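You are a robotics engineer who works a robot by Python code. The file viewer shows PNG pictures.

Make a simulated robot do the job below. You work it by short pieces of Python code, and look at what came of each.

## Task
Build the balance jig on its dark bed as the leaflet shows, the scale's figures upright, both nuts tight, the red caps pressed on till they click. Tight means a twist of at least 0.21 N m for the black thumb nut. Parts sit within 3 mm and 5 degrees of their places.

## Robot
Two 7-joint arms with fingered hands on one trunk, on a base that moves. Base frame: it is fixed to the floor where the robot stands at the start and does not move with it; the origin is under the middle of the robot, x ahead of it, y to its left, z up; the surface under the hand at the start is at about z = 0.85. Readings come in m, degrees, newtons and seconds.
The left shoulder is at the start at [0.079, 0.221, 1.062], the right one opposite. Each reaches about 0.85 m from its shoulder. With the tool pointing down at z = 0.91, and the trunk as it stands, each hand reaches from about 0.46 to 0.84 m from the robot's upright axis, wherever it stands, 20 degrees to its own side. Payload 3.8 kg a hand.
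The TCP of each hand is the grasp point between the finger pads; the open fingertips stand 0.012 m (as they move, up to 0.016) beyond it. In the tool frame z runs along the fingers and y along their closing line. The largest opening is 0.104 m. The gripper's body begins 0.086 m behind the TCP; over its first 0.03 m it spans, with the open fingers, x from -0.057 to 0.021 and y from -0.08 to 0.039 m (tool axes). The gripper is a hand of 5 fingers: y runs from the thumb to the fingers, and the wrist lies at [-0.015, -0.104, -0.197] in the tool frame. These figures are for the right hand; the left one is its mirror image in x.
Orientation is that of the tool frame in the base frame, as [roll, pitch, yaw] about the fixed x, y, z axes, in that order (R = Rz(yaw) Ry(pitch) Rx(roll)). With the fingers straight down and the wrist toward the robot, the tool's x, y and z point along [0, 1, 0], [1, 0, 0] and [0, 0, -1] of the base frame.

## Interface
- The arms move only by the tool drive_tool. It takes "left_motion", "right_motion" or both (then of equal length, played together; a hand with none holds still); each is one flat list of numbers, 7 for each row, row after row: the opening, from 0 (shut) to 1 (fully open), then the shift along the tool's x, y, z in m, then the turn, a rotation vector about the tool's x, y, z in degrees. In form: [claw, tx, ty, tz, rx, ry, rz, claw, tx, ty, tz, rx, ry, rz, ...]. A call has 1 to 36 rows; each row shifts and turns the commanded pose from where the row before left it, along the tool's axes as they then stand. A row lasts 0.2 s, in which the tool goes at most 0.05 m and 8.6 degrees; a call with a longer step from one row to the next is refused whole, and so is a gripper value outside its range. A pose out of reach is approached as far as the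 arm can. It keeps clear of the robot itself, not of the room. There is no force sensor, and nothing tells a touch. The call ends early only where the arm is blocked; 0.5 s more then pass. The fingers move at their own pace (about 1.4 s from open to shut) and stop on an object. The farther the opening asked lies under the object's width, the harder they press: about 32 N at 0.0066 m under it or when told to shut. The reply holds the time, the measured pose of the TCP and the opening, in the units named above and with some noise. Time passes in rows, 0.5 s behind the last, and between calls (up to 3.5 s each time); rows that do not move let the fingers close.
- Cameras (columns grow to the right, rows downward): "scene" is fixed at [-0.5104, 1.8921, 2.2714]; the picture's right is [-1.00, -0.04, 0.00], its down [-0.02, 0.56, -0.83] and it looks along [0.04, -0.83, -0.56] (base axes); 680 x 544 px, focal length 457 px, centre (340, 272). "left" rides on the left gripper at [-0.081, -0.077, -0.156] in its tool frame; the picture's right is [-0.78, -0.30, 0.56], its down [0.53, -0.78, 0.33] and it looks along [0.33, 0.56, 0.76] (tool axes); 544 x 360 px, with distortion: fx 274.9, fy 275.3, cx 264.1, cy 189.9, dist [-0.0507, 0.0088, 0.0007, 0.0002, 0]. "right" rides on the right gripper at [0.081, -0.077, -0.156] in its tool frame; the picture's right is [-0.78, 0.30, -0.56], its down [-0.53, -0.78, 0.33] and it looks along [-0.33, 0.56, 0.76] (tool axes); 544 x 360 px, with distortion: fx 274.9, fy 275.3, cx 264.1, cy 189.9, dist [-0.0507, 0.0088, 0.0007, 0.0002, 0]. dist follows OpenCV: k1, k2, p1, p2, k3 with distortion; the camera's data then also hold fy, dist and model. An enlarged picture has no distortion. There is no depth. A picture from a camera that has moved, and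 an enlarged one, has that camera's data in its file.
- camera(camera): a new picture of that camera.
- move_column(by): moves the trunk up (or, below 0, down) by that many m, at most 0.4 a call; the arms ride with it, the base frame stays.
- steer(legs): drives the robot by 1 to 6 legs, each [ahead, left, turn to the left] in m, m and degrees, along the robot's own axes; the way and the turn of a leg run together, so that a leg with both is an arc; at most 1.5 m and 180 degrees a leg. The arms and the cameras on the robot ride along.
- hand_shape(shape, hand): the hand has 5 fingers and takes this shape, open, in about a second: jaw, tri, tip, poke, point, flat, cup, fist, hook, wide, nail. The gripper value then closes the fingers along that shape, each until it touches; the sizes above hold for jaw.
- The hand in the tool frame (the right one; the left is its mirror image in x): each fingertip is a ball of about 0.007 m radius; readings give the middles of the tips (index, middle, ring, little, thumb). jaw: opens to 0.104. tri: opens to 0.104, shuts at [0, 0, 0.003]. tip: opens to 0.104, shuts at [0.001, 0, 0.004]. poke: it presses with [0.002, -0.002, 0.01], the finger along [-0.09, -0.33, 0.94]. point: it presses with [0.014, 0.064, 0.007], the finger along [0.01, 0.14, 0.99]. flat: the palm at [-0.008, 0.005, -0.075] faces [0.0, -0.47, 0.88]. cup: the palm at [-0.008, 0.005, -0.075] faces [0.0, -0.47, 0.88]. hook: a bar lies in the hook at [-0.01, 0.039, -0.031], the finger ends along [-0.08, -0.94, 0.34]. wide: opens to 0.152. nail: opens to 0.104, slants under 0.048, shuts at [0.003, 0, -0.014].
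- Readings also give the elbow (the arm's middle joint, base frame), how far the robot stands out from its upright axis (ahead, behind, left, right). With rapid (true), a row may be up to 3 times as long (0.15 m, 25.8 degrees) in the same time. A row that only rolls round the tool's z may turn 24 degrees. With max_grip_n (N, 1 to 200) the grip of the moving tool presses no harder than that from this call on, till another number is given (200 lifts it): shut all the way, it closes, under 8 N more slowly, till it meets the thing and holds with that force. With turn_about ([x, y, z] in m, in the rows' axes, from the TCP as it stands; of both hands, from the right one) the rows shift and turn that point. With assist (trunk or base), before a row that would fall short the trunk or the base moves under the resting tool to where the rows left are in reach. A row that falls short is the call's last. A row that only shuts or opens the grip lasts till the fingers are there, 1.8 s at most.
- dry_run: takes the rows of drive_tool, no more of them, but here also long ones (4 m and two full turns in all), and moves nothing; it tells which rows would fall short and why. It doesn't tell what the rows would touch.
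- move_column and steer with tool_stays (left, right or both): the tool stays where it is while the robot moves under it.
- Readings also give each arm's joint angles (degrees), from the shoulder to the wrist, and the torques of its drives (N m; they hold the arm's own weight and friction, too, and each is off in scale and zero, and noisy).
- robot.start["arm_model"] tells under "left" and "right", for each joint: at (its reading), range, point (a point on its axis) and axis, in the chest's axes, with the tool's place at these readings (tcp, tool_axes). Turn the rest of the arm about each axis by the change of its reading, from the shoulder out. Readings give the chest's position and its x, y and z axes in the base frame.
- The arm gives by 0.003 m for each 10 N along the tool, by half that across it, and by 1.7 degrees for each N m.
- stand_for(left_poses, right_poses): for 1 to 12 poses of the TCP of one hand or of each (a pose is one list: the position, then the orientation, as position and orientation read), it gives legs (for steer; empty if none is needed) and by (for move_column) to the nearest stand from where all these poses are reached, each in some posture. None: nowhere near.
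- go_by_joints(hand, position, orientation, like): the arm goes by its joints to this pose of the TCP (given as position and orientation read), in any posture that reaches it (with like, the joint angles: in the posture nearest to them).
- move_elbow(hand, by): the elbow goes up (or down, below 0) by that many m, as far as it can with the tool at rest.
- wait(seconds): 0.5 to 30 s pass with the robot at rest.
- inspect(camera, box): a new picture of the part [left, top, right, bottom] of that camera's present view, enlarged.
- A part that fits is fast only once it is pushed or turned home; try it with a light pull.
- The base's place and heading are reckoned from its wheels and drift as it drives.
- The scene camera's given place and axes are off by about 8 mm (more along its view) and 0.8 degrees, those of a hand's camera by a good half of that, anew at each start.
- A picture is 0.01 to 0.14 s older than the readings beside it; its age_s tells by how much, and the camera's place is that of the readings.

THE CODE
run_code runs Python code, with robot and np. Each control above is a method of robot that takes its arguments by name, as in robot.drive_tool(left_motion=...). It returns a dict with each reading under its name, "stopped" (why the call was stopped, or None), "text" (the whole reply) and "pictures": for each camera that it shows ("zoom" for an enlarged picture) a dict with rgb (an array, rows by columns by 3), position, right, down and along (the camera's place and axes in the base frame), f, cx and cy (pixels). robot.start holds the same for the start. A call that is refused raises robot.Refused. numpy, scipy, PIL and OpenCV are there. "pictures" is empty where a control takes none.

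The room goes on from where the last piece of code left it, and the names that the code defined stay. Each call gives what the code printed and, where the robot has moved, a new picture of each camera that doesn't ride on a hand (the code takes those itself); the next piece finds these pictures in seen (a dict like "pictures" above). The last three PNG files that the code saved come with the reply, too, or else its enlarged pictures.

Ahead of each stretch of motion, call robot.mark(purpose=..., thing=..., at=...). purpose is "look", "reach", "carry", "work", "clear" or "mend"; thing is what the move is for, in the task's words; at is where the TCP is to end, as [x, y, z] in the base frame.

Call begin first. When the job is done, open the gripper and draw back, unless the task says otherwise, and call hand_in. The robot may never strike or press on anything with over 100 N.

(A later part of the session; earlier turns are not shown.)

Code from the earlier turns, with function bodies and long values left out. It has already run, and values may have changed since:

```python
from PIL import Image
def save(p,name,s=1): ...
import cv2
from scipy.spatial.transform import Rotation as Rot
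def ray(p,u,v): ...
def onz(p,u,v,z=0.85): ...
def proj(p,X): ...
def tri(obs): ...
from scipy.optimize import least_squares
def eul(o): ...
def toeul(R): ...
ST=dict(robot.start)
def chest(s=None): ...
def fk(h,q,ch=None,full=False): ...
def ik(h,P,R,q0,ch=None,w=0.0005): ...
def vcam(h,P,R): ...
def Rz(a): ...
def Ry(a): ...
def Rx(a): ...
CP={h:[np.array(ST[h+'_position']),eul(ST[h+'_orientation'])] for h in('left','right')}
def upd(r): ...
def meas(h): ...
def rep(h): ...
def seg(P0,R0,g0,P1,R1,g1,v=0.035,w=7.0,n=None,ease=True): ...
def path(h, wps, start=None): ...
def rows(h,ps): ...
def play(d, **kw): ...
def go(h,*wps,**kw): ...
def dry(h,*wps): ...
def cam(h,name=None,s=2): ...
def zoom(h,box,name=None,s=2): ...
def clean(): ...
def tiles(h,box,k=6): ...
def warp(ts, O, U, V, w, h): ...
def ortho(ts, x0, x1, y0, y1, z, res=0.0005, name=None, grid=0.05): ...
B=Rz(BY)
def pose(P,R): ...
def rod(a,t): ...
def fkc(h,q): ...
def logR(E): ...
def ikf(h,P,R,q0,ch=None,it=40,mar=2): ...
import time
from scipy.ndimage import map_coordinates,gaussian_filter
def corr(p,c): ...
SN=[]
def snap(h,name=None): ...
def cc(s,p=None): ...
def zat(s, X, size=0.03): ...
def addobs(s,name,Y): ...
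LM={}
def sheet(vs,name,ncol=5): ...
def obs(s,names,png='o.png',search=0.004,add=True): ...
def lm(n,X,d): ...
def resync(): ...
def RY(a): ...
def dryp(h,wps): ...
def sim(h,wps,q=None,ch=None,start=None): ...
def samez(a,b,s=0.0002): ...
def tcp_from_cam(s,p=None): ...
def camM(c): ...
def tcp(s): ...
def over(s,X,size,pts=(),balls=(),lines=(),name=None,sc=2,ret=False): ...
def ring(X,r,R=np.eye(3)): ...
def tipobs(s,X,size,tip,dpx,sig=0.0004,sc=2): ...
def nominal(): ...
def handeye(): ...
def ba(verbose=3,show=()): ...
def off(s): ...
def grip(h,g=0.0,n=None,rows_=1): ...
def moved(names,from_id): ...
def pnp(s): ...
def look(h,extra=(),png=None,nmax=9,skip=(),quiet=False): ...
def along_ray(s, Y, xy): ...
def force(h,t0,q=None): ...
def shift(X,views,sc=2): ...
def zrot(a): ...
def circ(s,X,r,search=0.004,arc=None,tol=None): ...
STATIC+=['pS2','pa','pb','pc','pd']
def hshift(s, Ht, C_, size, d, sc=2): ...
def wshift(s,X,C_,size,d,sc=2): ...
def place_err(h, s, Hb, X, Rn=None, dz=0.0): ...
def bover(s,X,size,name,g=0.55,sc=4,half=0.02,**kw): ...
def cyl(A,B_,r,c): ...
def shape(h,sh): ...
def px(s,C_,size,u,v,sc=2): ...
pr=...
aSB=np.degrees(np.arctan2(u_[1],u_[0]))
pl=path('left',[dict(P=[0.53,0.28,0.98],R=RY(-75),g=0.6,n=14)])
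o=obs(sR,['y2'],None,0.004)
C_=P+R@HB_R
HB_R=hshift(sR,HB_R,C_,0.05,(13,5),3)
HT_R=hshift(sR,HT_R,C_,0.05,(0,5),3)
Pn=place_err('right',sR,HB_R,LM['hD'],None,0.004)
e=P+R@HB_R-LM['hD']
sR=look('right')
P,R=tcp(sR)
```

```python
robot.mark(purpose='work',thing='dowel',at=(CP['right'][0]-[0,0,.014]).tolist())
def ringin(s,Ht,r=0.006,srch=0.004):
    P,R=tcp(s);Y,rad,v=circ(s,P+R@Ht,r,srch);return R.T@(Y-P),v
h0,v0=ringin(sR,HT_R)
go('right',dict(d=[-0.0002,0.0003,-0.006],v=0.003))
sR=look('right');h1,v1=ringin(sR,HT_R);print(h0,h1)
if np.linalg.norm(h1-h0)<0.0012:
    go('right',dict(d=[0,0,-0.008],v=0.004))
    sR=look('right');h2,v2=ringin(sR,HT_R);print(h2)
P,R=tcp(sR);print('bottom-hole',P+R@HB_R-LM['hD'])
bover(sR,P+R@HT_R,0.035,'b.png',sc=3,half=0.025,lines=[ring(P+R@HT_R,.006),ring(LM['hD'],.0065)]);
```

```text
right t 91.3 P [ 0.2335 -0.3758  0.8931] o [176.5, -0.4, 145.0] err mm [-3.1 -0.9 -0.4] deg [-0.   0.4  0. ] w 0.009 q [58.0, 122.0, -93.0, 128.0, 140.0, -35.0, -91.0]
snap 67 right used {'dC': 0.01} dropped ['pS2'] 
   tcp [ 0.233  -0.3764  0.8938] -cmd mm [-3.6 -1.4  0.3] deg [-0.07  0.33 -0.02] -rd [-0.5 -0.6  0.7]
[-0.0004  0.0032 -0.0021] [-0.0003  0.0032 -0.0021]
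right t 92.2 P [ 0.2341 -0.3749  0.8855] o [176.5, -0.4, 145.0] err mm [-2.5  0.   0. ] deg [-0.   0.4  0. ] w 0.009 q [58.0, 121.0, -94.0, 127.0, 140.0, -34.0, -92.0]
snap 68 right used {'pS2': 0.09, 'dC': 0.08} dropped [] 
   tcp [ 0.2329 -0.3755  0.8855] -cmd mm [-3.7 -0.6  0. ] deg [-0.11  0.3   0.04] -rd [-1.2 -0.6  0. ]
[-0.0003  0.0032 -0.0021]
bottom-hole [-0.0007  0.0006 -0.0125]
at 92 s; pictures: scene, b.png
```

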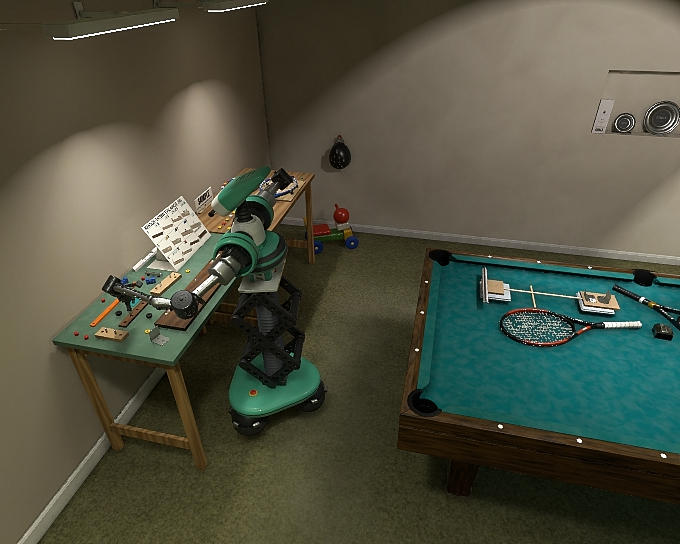

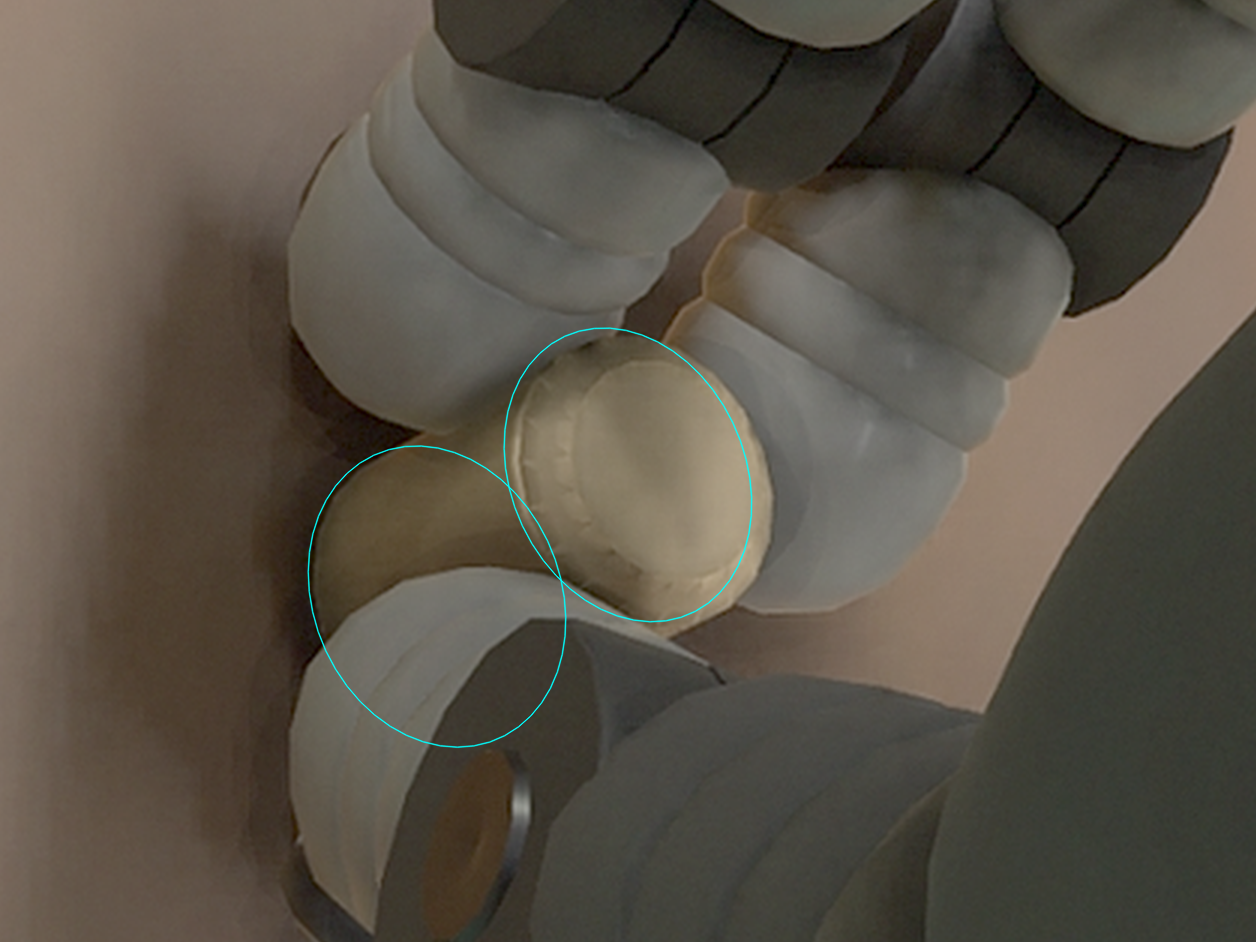

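```python
robot.mark(purpose='clear',thing='dowel',at=[0.30,-0.33,0.98])
go('right',dict(g=0.25,n=2),dict(d=[0.002,0,0.03],n=2),dict(P=[0.33,-0.30,0.99],R=RY(45),g=0.5,n=4))
lm('dD',[*LM['hD'][:2],0.8877],0.012)
sR=look('right');sL=look('left',png='c.png');save(sR['p'],'r.png',2);save(sL['p'],'l.png',2)
t0=time.time();ba(2);print(time.time()-t0)
```

```text
right t 95.4 P [ 0.3257 -0.3022  0.9906] o [-179.7, -0.1, 135.2] err mm [-4.3 -2.2  0.6] deg [-0.1  0.3  0.2] w 0.0503 q [35.0, 119.0, -48.0, 137.0, 121.0, -30.0, -36.0]
snap 69 right used {'pS2': 0.05, 'pa': 0.03, 'lb2': 0.11, 'lb1': 0.05, 'c3': 0.05, 'sc2': 0.07} dropped ['dC', 'y2', 'te2'] 
   tcp [ 0.3256 -0.3001  0.9901] -cmd mm [-4.4 -0.1  0.1] deg [-0.09  0.23  0.15] -rd [-0.1  2.1 -0.5]
snap 70 left used {'y1': 0.1, 'st1': 0.07, 'sb2': 0.06, 'n1': 0.07, 'sb1': 0.04, 'te2': 0.04, 'c1': 0.05, 'lb1': 0.05, 'sc2': 0.03} dropped [] 
   tcp [0.5289 0.2794 0.9796] -cmd mm [-1.1 -0.6 -0.4] deg [-0.3   0.2   0.06] -rd [ 0.8  0.3 -1.2]
BA rms 0.052 mm bad: []
left mm [-3.   3.   1.6] +- [0.2 0.2 0.5] deg [-0.36  0.18 -0.21]
right mm [ 0.5  1.9 -7. ] +- [0.2 0.3 0.6] deg [-0.12 -0.23  0.24]
 snap 69 right 6 tcp [ 0.3257 -0.3003  0.9903] -cmd mm [-4.3 -0.3  0.3] deg [-0.14  0.25  0.15] -rd [-0.   1.9 -0.3]
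 snap 70 left 9 tcp [0.5286 0.2792 0.9797] -cmd mm [-1.4 -0.8 -0.3] deg [-0.26  0.22  0.04] -rd [ 0.5  0.1 -1.1]
0.30716896057128906
at 95 s; pictures: scene, c.png, r.png, l.png
```

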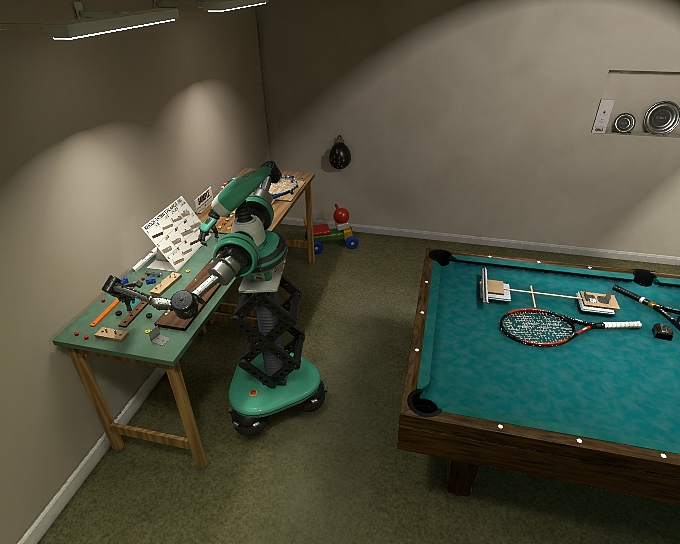

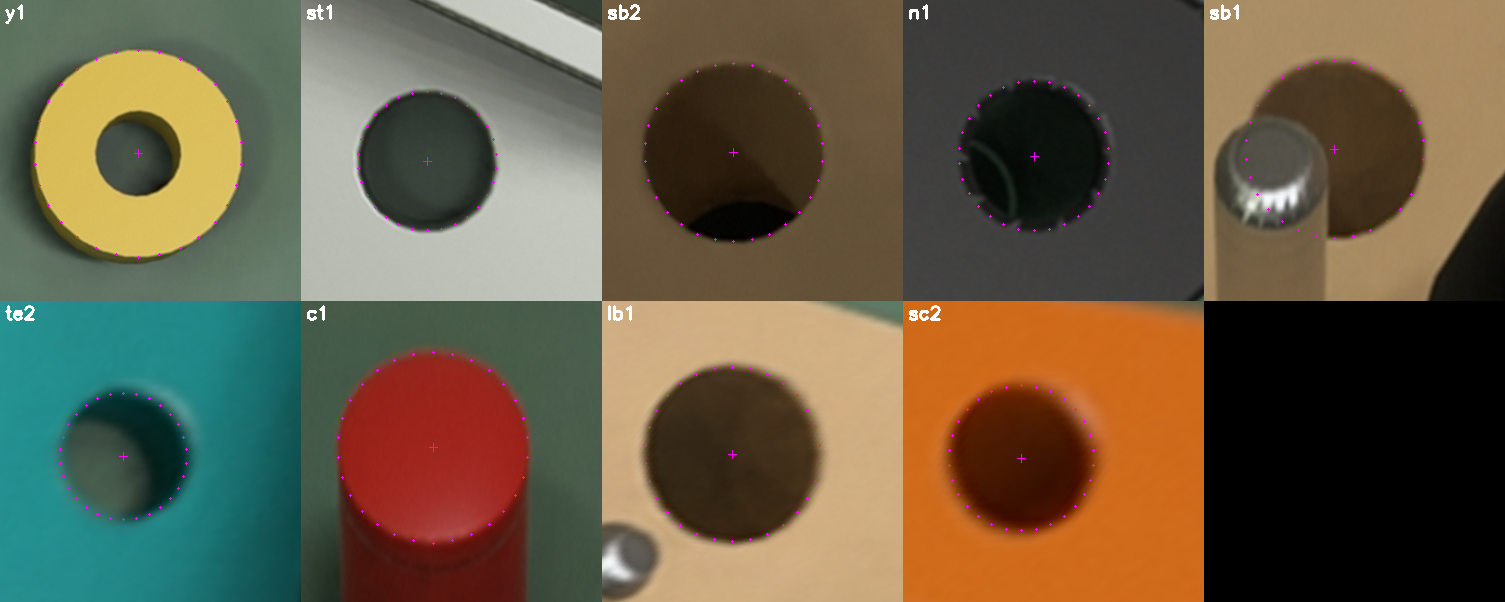

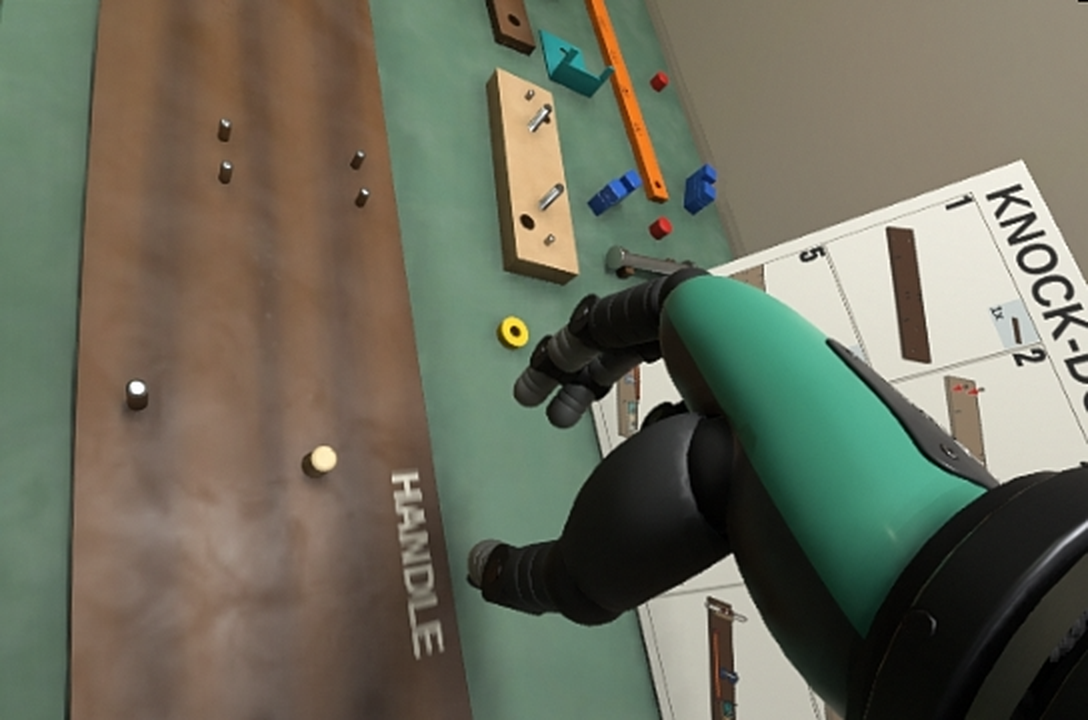

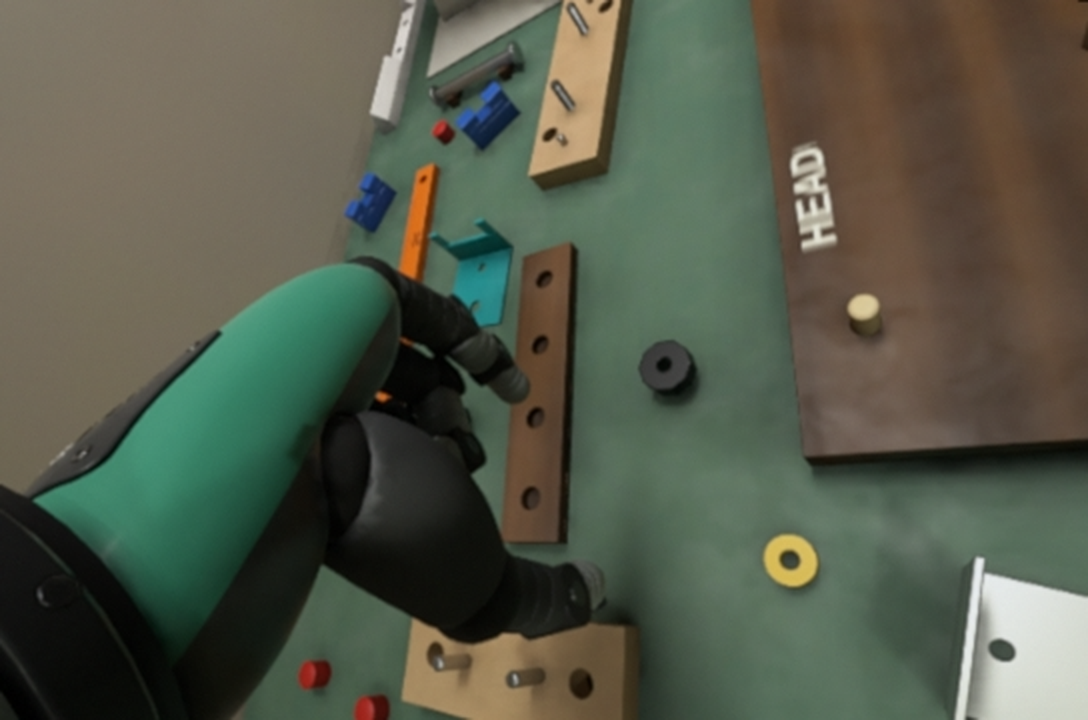

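```python
def e_box(x0,x1,y0,y1,z0,z1,skip=''):
    E=[];lo=[x0,y0,z0];hi=[x1,y1,z1]
    for a in range(3):
        b,c=[k for k in range(3) if k!=a]
        for sb in(0,1):
            for sc_ in(0,1):
                p=np.zeros(3);q=np.zeros(3);p[a],q[a]=lo[a],hi[a]
                p[b]=q[b]=(lo,hi)[sb][b];p[c]=q[c]=(lo,hi)[sc_][c]
                n1=np.eye(3)[b]*(2*sb-1);n2=np.eye(3)[c]*(2*sc_-1)
                tag={('xyz'[b]+'-+'[sb]),('xyz'[c]+'-+'[sc_])}
                if any(set(t.split('&'))<=tag for t in skip.split()): continue
                E.append(('l',p,q,[n1,n2]))
    return E
def e_line(p,q,ns=None): return [('l',np.array(p,float),np.array(q,float),ns)]
def e_circ(c,r,n=(0,0,1),both=False): return [('c',np.array(c,float),r,np.array(n,float),both)]
def e_cyl(p,q,r): return [('s',np.array(p,float),np.array(q,float),r)]
def e_arc(c,r,n=(0,0,1)): return [('a',np.array(c,float),r,np.array(n,float))]  # near half of a cylinder's rim
def samples(E,camp,plan=None,step=0.002):
    # in the part frame; plan freezes visibility and counts
    out=[];tan=[];mk=plan is None;plan=plan or []
    for i,e in enumerate(E):
        if e[0]=='l':
            _,p,q,ns=e
            if mk:
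                v=camp-(p+q)/2;v/=np.linalg.norm(v);vis=ns is None or max(v@n for n in ns)>0.05
                plan.append(max(2,int(np.linalg.norm(q-p)/step)) if vis else 0)
            n=plan[i]
            if n: t=(np.arange(n)+.5)/n;out.append(p+t[:,None]*(q-p));tan.append(np.tile((q-p)/np.linalg.norm(q-p),(n,1)))
        elif e[0] in 'ca':
            c,r,nn=e[1:4];Q=zrot(nn).T if nn[2]>-0.99 else np.diag([1,-1,-1.])
            if mk:
                n=max(16,int(2*np.pi*r/step*2));a=np.arange(n)*2*np.pi/n;v=camp-c
                if e[0]=='c': plan.append(a if (e[4] or v@nn>0) else a[:0])
                else: plan.append(a[(np.stack([np.cos(a),np.sin(a),0*a],1)@Q.T)@v>0])
            a=plan[i]
            if len(a): out.append(c+r*np.stack([np.cos(a),np.sin(a),0*a],1)@Q.T);tan.append(np.stack([-np.sin(a),np.cos(a),0*a],1)@Q.T)
        else:
            _,p,q,r=e;a=(q-p)/np.linalg.norm(q-p);nn=np.cross(a,camp-p);nn/=np.linalg.norm(nn)
            if mk: plan.append(max(2,int(np.linalg.norm(q-p)/step*1.5)))
            n=plan[i];t=(np.arange(n)+.5)/n
            for sg in(1,-1): out.append(p+t[:,None]*(q-p)+sg*r*nn);tan.append(np.tile(a,(n,1)))
    return np.vstack(out),np.vstack(tan),plan
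def fit(model,pose0,views,dims=None,free=(),sig=(0.01,0.01,0.01,5,5,10),ranges=(0.004,0.002,0.001,0.0006),png=None,size=None,center=None,verbose=True,gam=0.7,excl=None):
    # pose0=(P,R); sig: xyz (m), rot about base x,y,z (deg); views: snaps
    dims=dict(dims or {});P0,R0_=np.array(pose0[0],float),pose0[1];free=list(free)
    def un(x): 
        d=dict(dims);d.update({k:dims[k]+x[6+i] for i,k in enumerate(free)});return P0+x[:3],Rot.from_rotvec(x[3:6]).as_matrix()@R0_,d
    X0,_,_=samples(model(dims),np.array([0,0,1.]));ctr=P0+R0_@((X0.min(0)+X0.max(0))/2 if center is None else center);size=size or np.linalg.norm(X0.max(0)-X0.min(0))*0.85
    V=[]
    for s_ in views:
        t=zat(s_,ctr,size) if isinstance(s_,dict) else s_[1];s_=s_ if isinstance(s_,dict) else s_[0]
        if t is None: continue
        f=np.sqrt(t['rgb'].astype(np.float32)+6)
        V.append((s_,t,cc(s_,t),np.stack([gaussian_filter(f[...,k],1.0,order=(0,1)) for k in range(3)],-1),np.stack([gaussian_filter(f[...,k],1.0,order=(1,0)) for k in range(3)],-1)))
    w0=np.r_[1/np.array(sig[:3]),1/np.radians(sig[3:]),[1/0.005]*len(free)];x=np.zeros(6+len(free))
    for rg in ranges:
      for rep_ in range(2):
        P,R,d=un(x);E=model(d);M=[]
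        for s_,t,c,gx,gy in V:
            X,T,plan=samples(E,R.T@(c['position']-P));Xw=X@R.T+P;uv=proj(c,Xw);tt=proj(c,Xw+1e-4*T@R.T)-uv;tt/=np.linalg.norm(tt,axis=1,keepdims=True)+1e-12;nn=np.stack([-tt[:,1],tt[:,0]],1)
            mpp=((Xw-c['position'])@c['along'])/c['f'];k=max(2.5,rg/np.median(mpp));o=np.arange(-k,k+.01,0.25)
            U=uv[:,0,None]+nn[:,0,None]*o;W_=uv[:,1,None]+nn[:,1,None]*o;H,Wd=gx.shape[:2]
            Gn=0;Gt=0
            for ch in range(3):
                a=map_coordinates(gx[...,ch],[W_,U],order=1);b=map_coordinates(gy[...,ch],[W_,U],order=1)
                Gn=Gn+(a*nn[:,0,None]+b*nn[:,1,None])**2;Gt=Gt+(a*tt[:,0,None]+b*tt[:,1,None])**2
            Gs=np.sqrt(Gn)*np.clip(1-4*Gt/(Gn+1e-9),0,1);sc_=np.sqrt(Gs)*np.exp(-0.5*(o/k/0.9)**2)
            pk=np.zeros_like(Gs,bool);pk[:,1:-1]=(Gn[:,1:-1]>=Gn[:,2:])&(Gn[:,1:-1]>=Gn[:,:-2]);sc_=sc_*pk
            j=sc_.argmax(1);ii=np.arange(len(j));g=Gs[ii,j]*pk[ii,j]
            ok=(uv[:,0]>3)&(uv[:,0]<Wd-4)&(uv[:,1]>3)&(uv[:,1]<H-4)&(g>0.06)
            if excl is not None: ok&=~excl(s_,c,Xw)
            M.append((c,plan,nn,uv+nn*o[j][:,None],np.sqrt(np.clip(g/0.4,0,1))*ok,mpp))
        def f(x_):
            P,R,d=un(x_);E=model(d);r=[]
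            for c,plan,nn,tg,w,mpp in M:
                X,_,_=samples(E,R.T@(c['position']-P),plan);e=((proj(c,X@R.T+P)-tg)*nn).sum(1)*mpp
                s0=max(0.00015,rg/4);r.append(w*e/s0/np.sqrt(1+(e/s0)**2)**0.9*0.5)
            return np.r_[np.concatenate(r),x_*w0]
        so=least_squares(f,x,x_scale=1e-3,max_nfev=15);x=so.x
    P,R,d=un(x);sd=np.sqrt(np.diag(np.linalg.inv(so.jac.T@so.jac)))*0.6
    if verbose: print('fit P',P,'rpy',toeul(R).round(2),'moved mm',(x[:3]*1000).round(1),'deg',np.degrees(x[3:6]).round(1),'sd',(sd[:3]*1000).round(2),np.degrees(sd[3:6]).round(2),{k:round(d[k]*1000,1) for k in free})
    if png:
        ims=[]
        for (s_,t,c,gx,gy),m in zip(V,M):
            im=(255*(cv2.resize(t['rgb'],None,fx=2,fy=2,interpolation=cv2.INTER_CUBIC)/255.)**gam).astype(np.uint8);X,_,_=samples(model(d),R.T@(c['position']-P),m[1]);uv=proj(c,X@R.T+P);e=np.abs(((uv-m[3])*m[2]).sum(1)*m[5])
            for (u,v),w,ee in zip((uv+.5)*2-.5,m[4],e): cv2.circle(im,(int(round(u)),int(round(v))),1,(0,255,255) if (w>0 and ee<0.0004) else (255,0,255),-1)
            u0=np.clip(((uv.min(0)*2)-40).astype(int),0,None);u1=((uv.max(0)*2)+40).astype(int);im=im[u0[1]:u1[1],u0[0]:u1[0]];ims.append(im)
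        Hh=max(i.shape[0] for i in ims);Image.fromarray(np.hstack([np.pad(i,((0,Hh-i.shape[0]),(0,6),(0,0))) for i in ims])).save(png)
    return P,R,d
ZT=LM['sb1'][2]-0.02;print('table',ZT,{n:round((LM[n][2]-ZT)*1000,1) for n in('hB','te2','st1','y1','sc1','c1','n1','pS2','pa','dC','lb1')})
# part frames: origin under the middle, x along the long axis
def m_long(d):
    E=e_box(-d['L']/2,d['L']/2,-d['W']/2,d['W']/2,0,0.02)
    for sg in(1,-1):
        E+=e_circ([sg*0.06,-sg*0.016,0.02],0.0068)+e_cyl([sg*d['s'],0,0.022],[sg*d['s'],0,0.018+d['hs']],0.004)+e_circ([sg*d['s'],0,0.02+d['hs']],0.0033)+e_cyl([sg*d['p'],0,0.021],[sg*d['p'],0,0.018+d['hp']],0.003)+e_circ([sg*d['p'],0,0.02+d['hp']],0.0015)+e_arc([sg*d['s'],0,0.02],0.004)+e_arc([sg*d['p'],0,0.02],0.003)
    return E
u_=LM['lb1']-LM['lb2'];aL=np.degrees(np.arctan2(u_[1],u_[0])+np.arctan2(16,60));Pl=(LM['lb1']+LM['lb2'])/2-[0,0,0.02];print(aL,Pl)
dL=dict(L=0.186,W=0.058,s=0.04,p=0.074,hs=0.026,hp=0.009)
Pl,Rl,dL=fit(m_long,(Pl,Rz(aL)),[sR,sL,(SN[40],SN[40]['p']),(SN[5],SN[5]['p'])],dL,free=list(dL),sig=(.001,.001,.0005,.1,.1,.3),png='a.png')
def m_short(d):
    E=e_box(-d['L']/2,d['L']/2,-d['W']/2,d['W']/2,0,0.02)
    for sg in(1,-1): E+=e_circ([sg*0.048,0,0.02],0.0068)+e_cyl([sg*d['s'],0,0.022],[sg*d['s'],0,0.018+d['hs']],0.004)+e_circ([sg*d['s'],0,0.02+d['hs']],0.0022)+e_arc([sg*d['s'],0,0.02],0.004)
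    return E
dS=dict(L=0.14,W=0.056,s=0.025,hs=0.025)
Ps,Rs,dS=fit(m_short,((LM['sb1']+LM['sb2'])/2-[0,0,0.02],Rz(aSB)),[sL,(SN[0],SN[0]['p']),(SN[5],SN[5]['p'])],dS,free=list(dS),sig=(.001,.001,.0005,.1,.1,.3),png='b.png')
a=over(sL,LM['te2']+[0,0.01,0.012],0.08,ret=True);b=over(sR,LM['te2']+[0,0.01,0.012],0.08,ret=True);c_=over(sL,LM['st1']+[0,0,0.02],0.1,ret=True)
Image.fromarray(np.vstack([np.hstack([a,b]),np.hstack([c_,c_*0])])).resize((1632,1074)).save('c.png')
```

```text
table 0.8496986793560222 {'hB': np.float64(22.1), 'te2': np.float64(2.9), 'st1': np.float64(2.9), 'y1': np.float64(8.0), 'sc1': np.float64(10.0), 'c1': np.float64(14.1), 'n1': np.float64(17.2), 'pS2': np.float64(43.0), 'pa': np.float64(35.5), 'dC': np.float64(38.1), 'lb1': np.float64(19.9)}
72.92931935142143 [ 0.5233 -0.0703  0.8496]
fit P [ 0.5231 -0.07    0.8499] rpy [-0.01 -0.09 73.01] moved mm [-0.2  0.4  0.3] deg [ 0.1 -0.   0.1] sd [0.02 0.02 0.02] [0.02 0.04 0.01] {'L': np.float64(189.8), 'W': np.float64(58.2), 's': np.float64(40.0), 'p': np.float64(74.0), 'hs': np.float64(25.4), 'hp': np.float64(8.3)}
fit P [0.6279 0.341  0.85  ] rpy [  0.02   0.02 -11.43] moved mm [-0.1 -0.3  0.4] deg [0.  0.  0.1] sd [0.04 0.03 0.03] [0.04 0.03 0.03] {'L': np.float64(140.5), 'W': np.float64(55.9), 's': np.float64(23.8), 'hs': np.float64(25.9)}
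at 95 s; pictures: a.png, b.png, c.png
```

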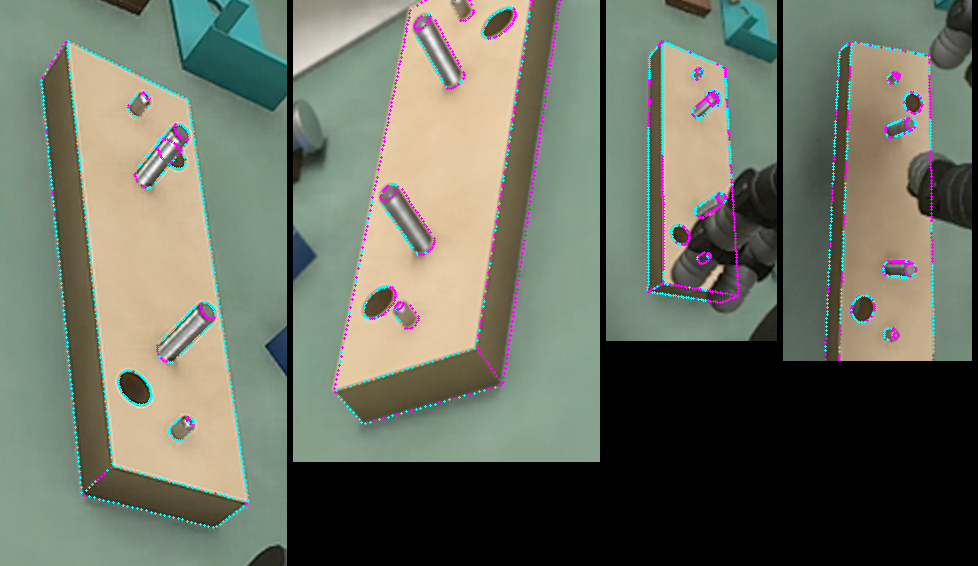

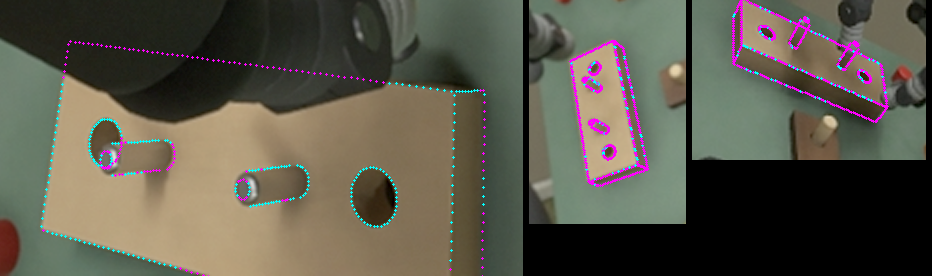

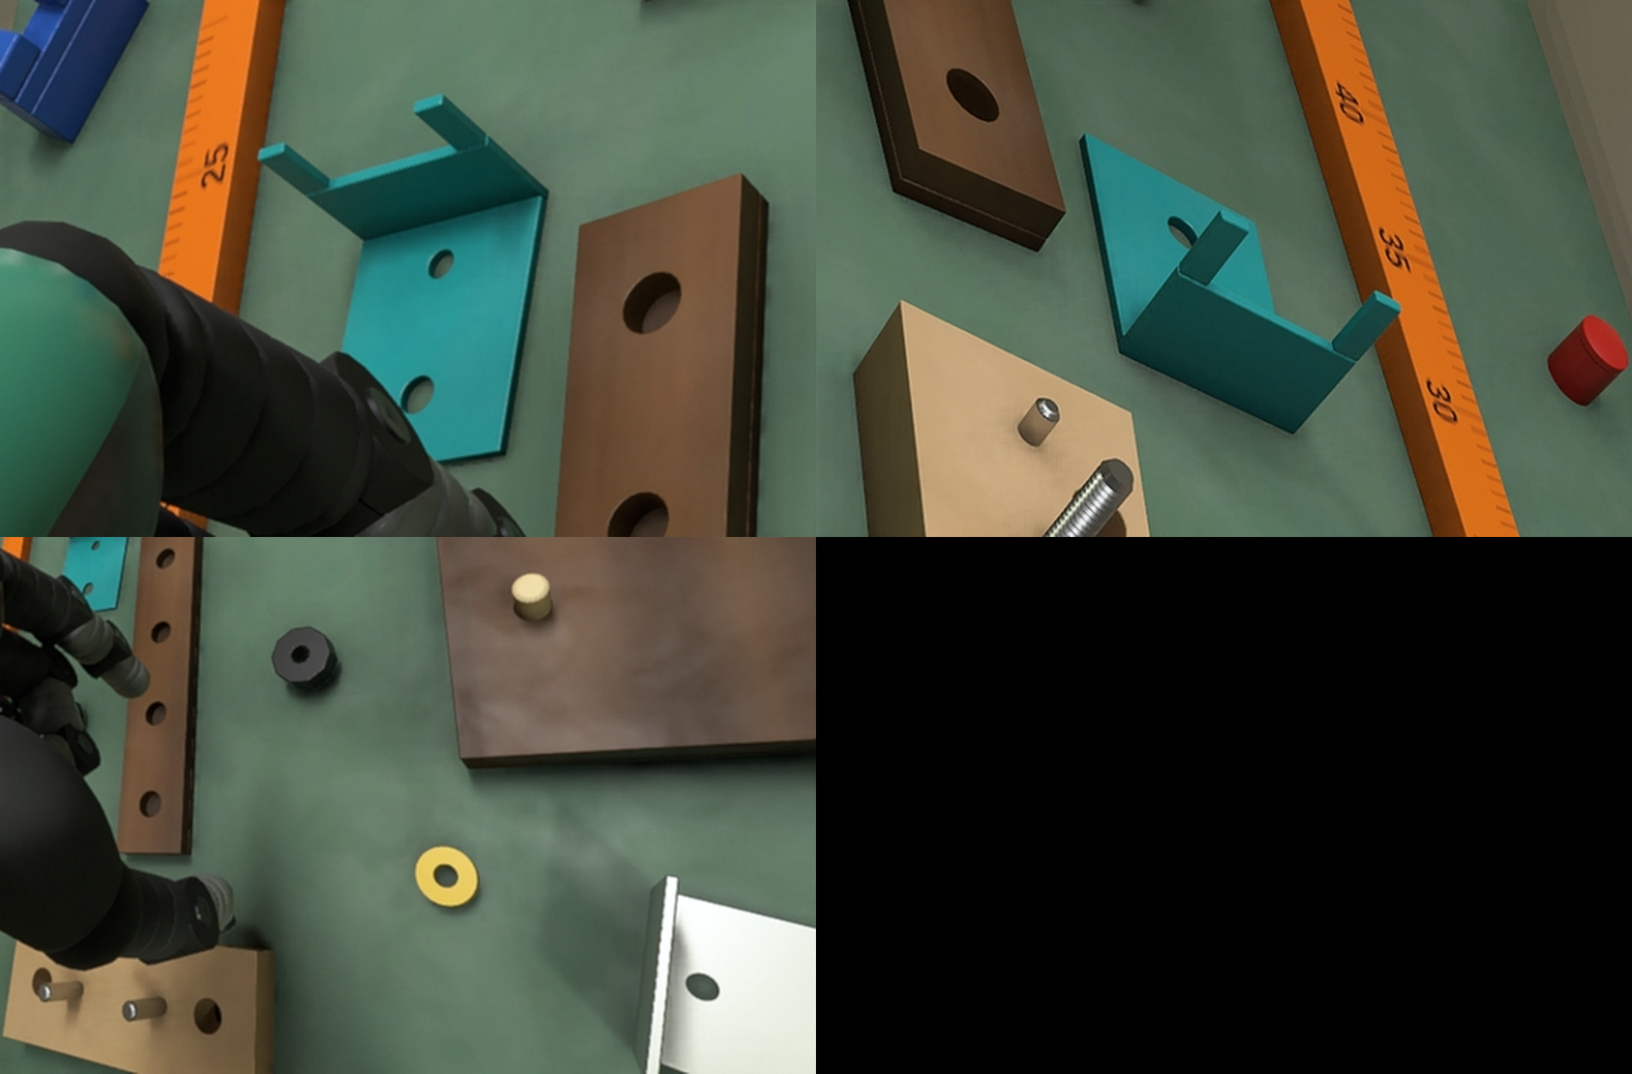

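```python
def fixc(p):
    if not p.get('fx_'): p['cx']-=0.5;p['cy']-=0.5;p['fx_']=True
    return p
for s_ in SN:
    fixc(s_['p'])
    for t in s_['z']: fixc(t)
def cam(h,name=None,s=2):
    p=fixc(robot.camera(camera=h)['pictures'][h])
    if name: save(p,name,s)
    return p
def zoom(h,box,name=None,s=2):
    p=fixc(robot.inspect(camera=h,box=[int(round(x)) for x in box])['pictures']['zoom'])
    if name: save(p,name,s)
    return p
dL=dict(L=0.19,W=0.058,s=0.04,p=0.074,hs=0.0255,hp=0.0085);dS=dict(L=0.14,W=0.056,s=0.024,hs=0.026)
def m_teal(d):
    w=d['W']/2;a=d['a'];E=e_box(a-0.003,d['b'],-w,w,0,0.003,skip='x-&z+ x-&y- x-&y+')+e_box(a-0.003,a,-w,w,0.0,d['h'],skip='z-')
    for sg in(1,-1): E+=e_box(a-0.003,a,*sorted([sg*w,sg*(w-d['pw'])]),d['h'],d['H'],skip='z-')
    E+=e_circ([0,0,0.003],0.00375)+e_circ([0.034,0,0.003],0.00475)+e_line([a,-w,0.003],[a,w,0.003],[np.array([1,0,0.])])
    return E
def m_steel(d):
    w=d['W']/2;a=d['a'];E=e_box(a-0.003,d['b'],-w,w,0,0.003,skip='x-&z+ x-&y- x-&y+')+e_box(a-0.003,a,-w,w,0.0,d['H'],skip='z-')
    E+=e_circ([0,0,0.003],0.00375)+e_circ([0.034,0,0.003],0.00475)+e_line([a,-w,0.003],[a,w,0.003],[np.array([1,0,0.])])
    return E
C_=LM['te2']+[0,0.01,0.012]
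def pxs(s_,C_,size,u,v): return px(s_,C_,size,u/0.75,v/0.75)
u_=LM['te1~5']-LM['te2~6'];aT=np.degrees(np.arctan2(u_[1],u_[0]));PT=LM['te2']-[0,0,0.003]
for a,b in [((441,97),(1222-816,211)),((486,141),(1180-816,272)),((548,193),(1122-816,350)),((259,153),(1400-816,310))]:
    X,e=tri([pxs(sL,C_,0.08,*a),pxs(sR,C_,0.08,*b)]);print(Rz(aT).T@(X-PT),e)
dT=dict(W=0.054,a=-0.011,b=0.054,h=0.033,H=0.055,pw=0.007)
PT,RT,dT=fit(m_teal,(PT,Rz(aT)),[sL,sR,(SN[46],zat(SN[46],LM['te2'],0.03))],dT,free=list(dT),sig=(.001,.001,.0005,.1,.1,.5),png='a.png',size=0.075)
u_=LM['st2']-LM['st1'];aSt=np.degrees(np.arctan2(u_[1],u_[0]));PS=LM['st1']-[0,0,0.003]
dSt=dict(W=0.054,a=-0.011,b=0.054,H=0.06)
sS=snap('scene');zS=zat(sS,PS+[0,0,0.03],0.1)
PS,RS,dSt=fit(m_steel,(PS,Rz(aSt)),[sL,(SN[2],SN[2]['p']),(SN[38],SN[38]['p'])],dSt,free=list(dSt),sig=(.001,.001,.0005,.1,.1,.5),png='b.png',size=0.07,ranges=(0.008,0.004,0.002,0.001))
print(aT,aSt)
```

```text
[-0.0137  0.0268  0.0402] [9.993778237127646e-05, 9.993778237127978e-05]
[-0.0137  0.026   0.0234] [0.0002555445027323605, 0.0002555445027325855]
[-0.0143  0.0262  0.0005] [0.0004862306059746553, 0.0004862306059744509]
[-0.0142 -0.0273  0.0396] [9.012262935465081e-05, 9.01226293545226e-05]
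fit P [0.639  0.0588 0.8493] rpy [ 0.   -0.09 75.3 ] moved mm [ 0.1 -0.2 -0.2] deg [ 0.1 -0.  -0.1] sd [0.03 0.05 0.03] [0.04 0.05 0.05] {'W': np.float64(53.1), 'a': np.float64(-12.0), 'b': np.float64(52.1), 'h': np.float64(38.4), 'H': np.float64(53.5), 'pw': np.float64(7.3)}
fit P [0.4095 0.3515 0.8492] rpy [  0.01  -0.   154.68] moved mm [-0.   0.3 -0.4] deg [-0.   0.  -0.1] sd [0.08 0.07 0.15] [0.06 0.06 0.11] {'W': np.float64(54.1), 'a': np.float64(-11.8), 'b': np.float64(52.4), 'H': np.float64(56.3)}
75.34951675751086 154.77067457679362
at 95 s; pictures: a.png, b.png
```

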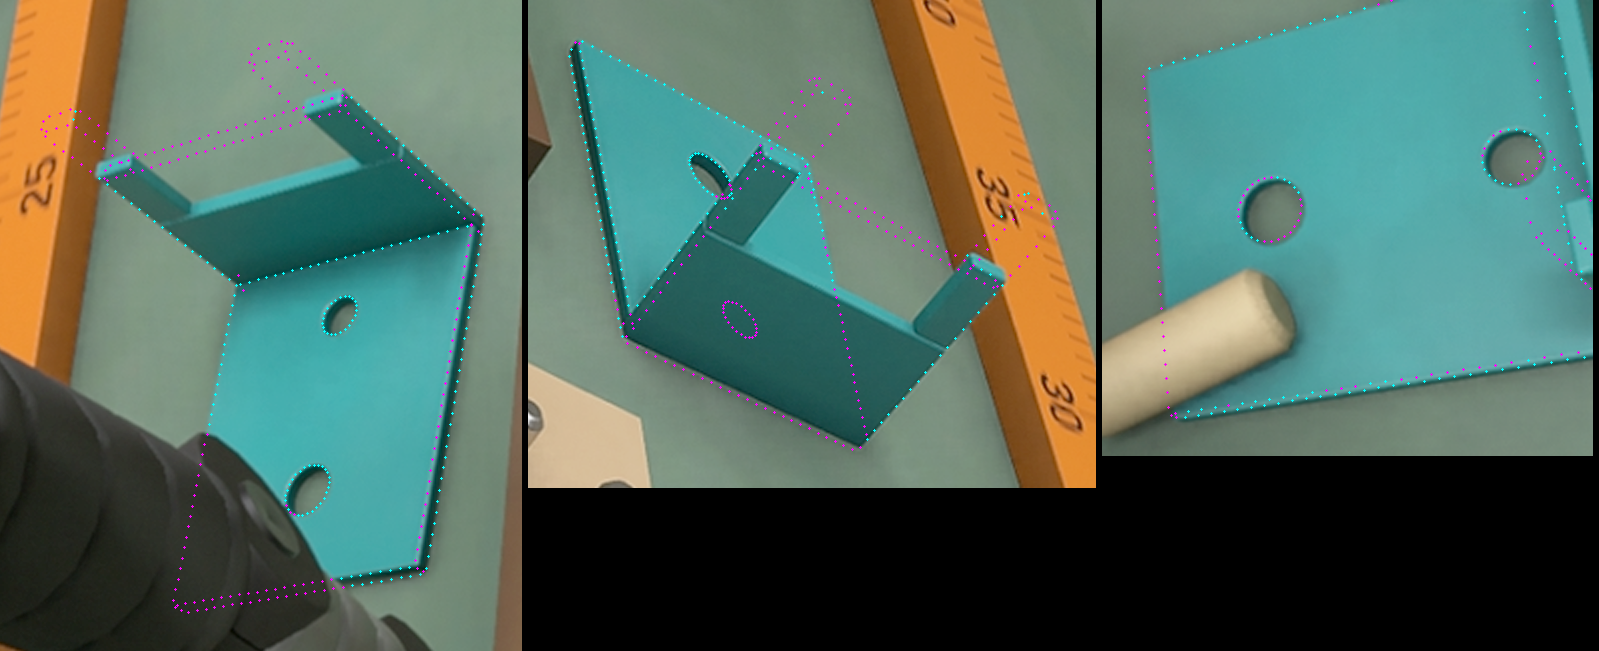

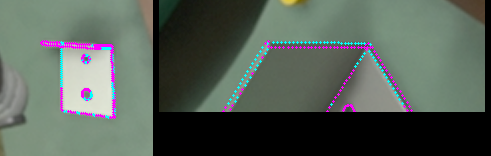

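```python
dT=dict(W=0.054,a=-0.0115,b=0.052,h=0.024,H=0.040,pw=0.007)
def chestm(h,bx=0,by=0,bh=0):
    p=max(0,14.06-70.4*h);c=np.array([-0.0296+0.293*np.sin(np.radians(p)),0,0.787+h+0.293*np.cos(np.radians(p))])
    return Rz(bh)@c+[bx,by,0],Rz(bh)@Ry(p)
SEEDS=[[55,45,-55,90,70,-55,0],[45,90,-60,110,100,-40,-60],[60,40,-60,90,10,-60,80],[40,80,-50,100,-20,-50,110],[60,60,-60,80,130,-60,-110],[40,100,-60,90,-60,-50,150]]
def feas(h,P,R,ch,seeds=SEEDS,mar=6):
    for q0 in seeds:
        q,e=ikf(h,P,R,q0,ch,30,mar)
        if e<1e-3 and q[3]>22 and q[5]<5:
            pts=fkc(h,np.radians(q))[2];sg=1 if h=='left' else -1
            if np.hypot(*pts[5][:2])<0.22 or (pts[3][0]<0.17 and sg*pts[3][1]<0.22): continue
            return q
    return None
HC=(LM['hC']+LM['hD'])/2;HM=(LM['hA']+LM['hB'])/2;vB=B[:,1];uB=B[:,0]
T=[('sbP','left',[0.628,0.341,0.866],-101),('sbH','left',HM+[0,0,0.03],-101),('lbP','right',[0.523,-0.07,0.866],-17),('lbH','right',HC+[0,0,0.04],-11),
 ('teP75','right',[0.636,0.046,0.872],75),('teH-101','right',HC+vB*0.087+[0,0,0.06],-101),('teP-105','right',[0.636,0.046,0.872],-105),('teH79','right',HC+vB*0.087+[0,0,0.06],79),
 ('stP-25','right',[0.421,0.346,0.90],-25),('stH-101','right',HC-vB*0.087+[0,0,0.09],-101),('stP155','right',[0.421,0.346,0.90],155),('stH79','right',HC-vB*0.087+[0,0,0.09],79),
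 ('y1','right',[0.475,0.308,0.86],45),('n2','right',[0.668,0.185,0.86],30)]
t0=time.time()
for bh in(0,-11):
  for dv in(0,0.15,0.25,0.35):
    for hh in(0.04,0.14):
        ch=chestm(hh,*(vB*dv)[:2],bh)
        bad=[n for n,h,P,ps in T if feas(h,np.array(P),RY(ps),ch) is None]
        print(bh,dv,hh,'fail:',bad)
print(time.time()-t0)
```

```text
0 0 0.04 fail: ['sbP', 'lbH', 'teH-101', 'teP-105', 'teH79', 'stP-25', 'stH-101', 'stP155', 'y1', 'n2']
0 0 0.14 fail: ['sbP', 'lbH', 'teP75', 'teH-101', 'teP-105', 'stP-25', 'stH-101', 'stP155', 'y1', 'n2']
0 0.15 0.04 fail: ['lbH', 'teH-101', 'stP-25']
0 0.15 0.14 fail: ['sbP', 'teH-101', 'teP-105', 'stP-25', 'stP155']
0 0.25 0.04 fail: ['lbH', 'teH-101']
0 0.25 0.14 fail: ['teH-101']
0 0.35 0.04 fail: ['lbH', 'stH79']
0 0.35 0.14 fail: ['stH79']
-11 0 0.04 fail: ['lbH', 'teP75', 'teH-101', 'teP-105', 'teH79', 'stP-25', 'stH-101', 'stP155', 'y1', 'n2']
-11 0 0.14 fail: ['sbP', 'lbH', 'teP75', 'teH-101', 'teP-105', 'stP-25', 'stP155', 'y1', 'n2']
-11 0.15 0.04 fail: ['sbH', 'lbH', 'teH-101', 'teP-105', 'stP-25', 'stP155']
-11 0.15 0.14 fail: ['teP75', 'teP-105', 'stP-25', 'stP155', 'n2']
-11 0.25 0.04 fail: ['sbH', 'teH-101']
-11 0.25 0.14 fail: ['teP-105']
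-11 0.35 0.04 fail: ['stH79']
-11 0.35 0.14 fail: ['stH79']
7.480907440185547
at 95 s; pictures: none, as the robot has not moved
```

```python
sS=snap('scene')
obs(sS,['c1','c4','c2','y1','sb1','sb2','sc1','sc2','c3','lb1'],'c.png',0.035,add=False)
zz=[zoom('scene',[170,350,340,486])];save(zz[0],'a.png',1.6)
ortho([cc(sS,zz[0]),],-0.6,0.7,-0.6,0.9,0.0,0.0012,'b.png',0.1);
```

```text
72 c1 [0.7752 0.3469 0.8638] d mm [-25.2   9.2] dia 17.4
72 c4 [0.7167 0.3698 0.8638] d mm [-24.2   8.6] dia 17.3
72 c2 [0.7712 0.0923 0.8638] d mm [-26.7  11.5] dia 17.3
72 y1 [0.454  0.3146 0.8577] d mm [-20.3   6.7] dia 22.1
72 sb1 [0.652  0.3399 0.8697] d mm [-23.    8.3] dia 13.2
72 sb2 [0.5595 0.3581 0.8696] d mm [-21.5   7.3] dia 13.4
72 sc1 [0.7291 0.2735 0.8597] d mm [-24.8   9.4] dia 9.0
72 sc2 [ 0.6804 -0.0548  0.8596] d mm [-16.5  16.6] dia 8.2
72 c3 [ 0.6475 -0.1089  0.8638] d mm [-25.9  12.1] dia 17.3
72 lb1 [ 0.5331 -0.008   0.8696] d mm [-23.2   9.5] dia 13.0
at 95 s; pictures: c.png, a.png, b.png
```

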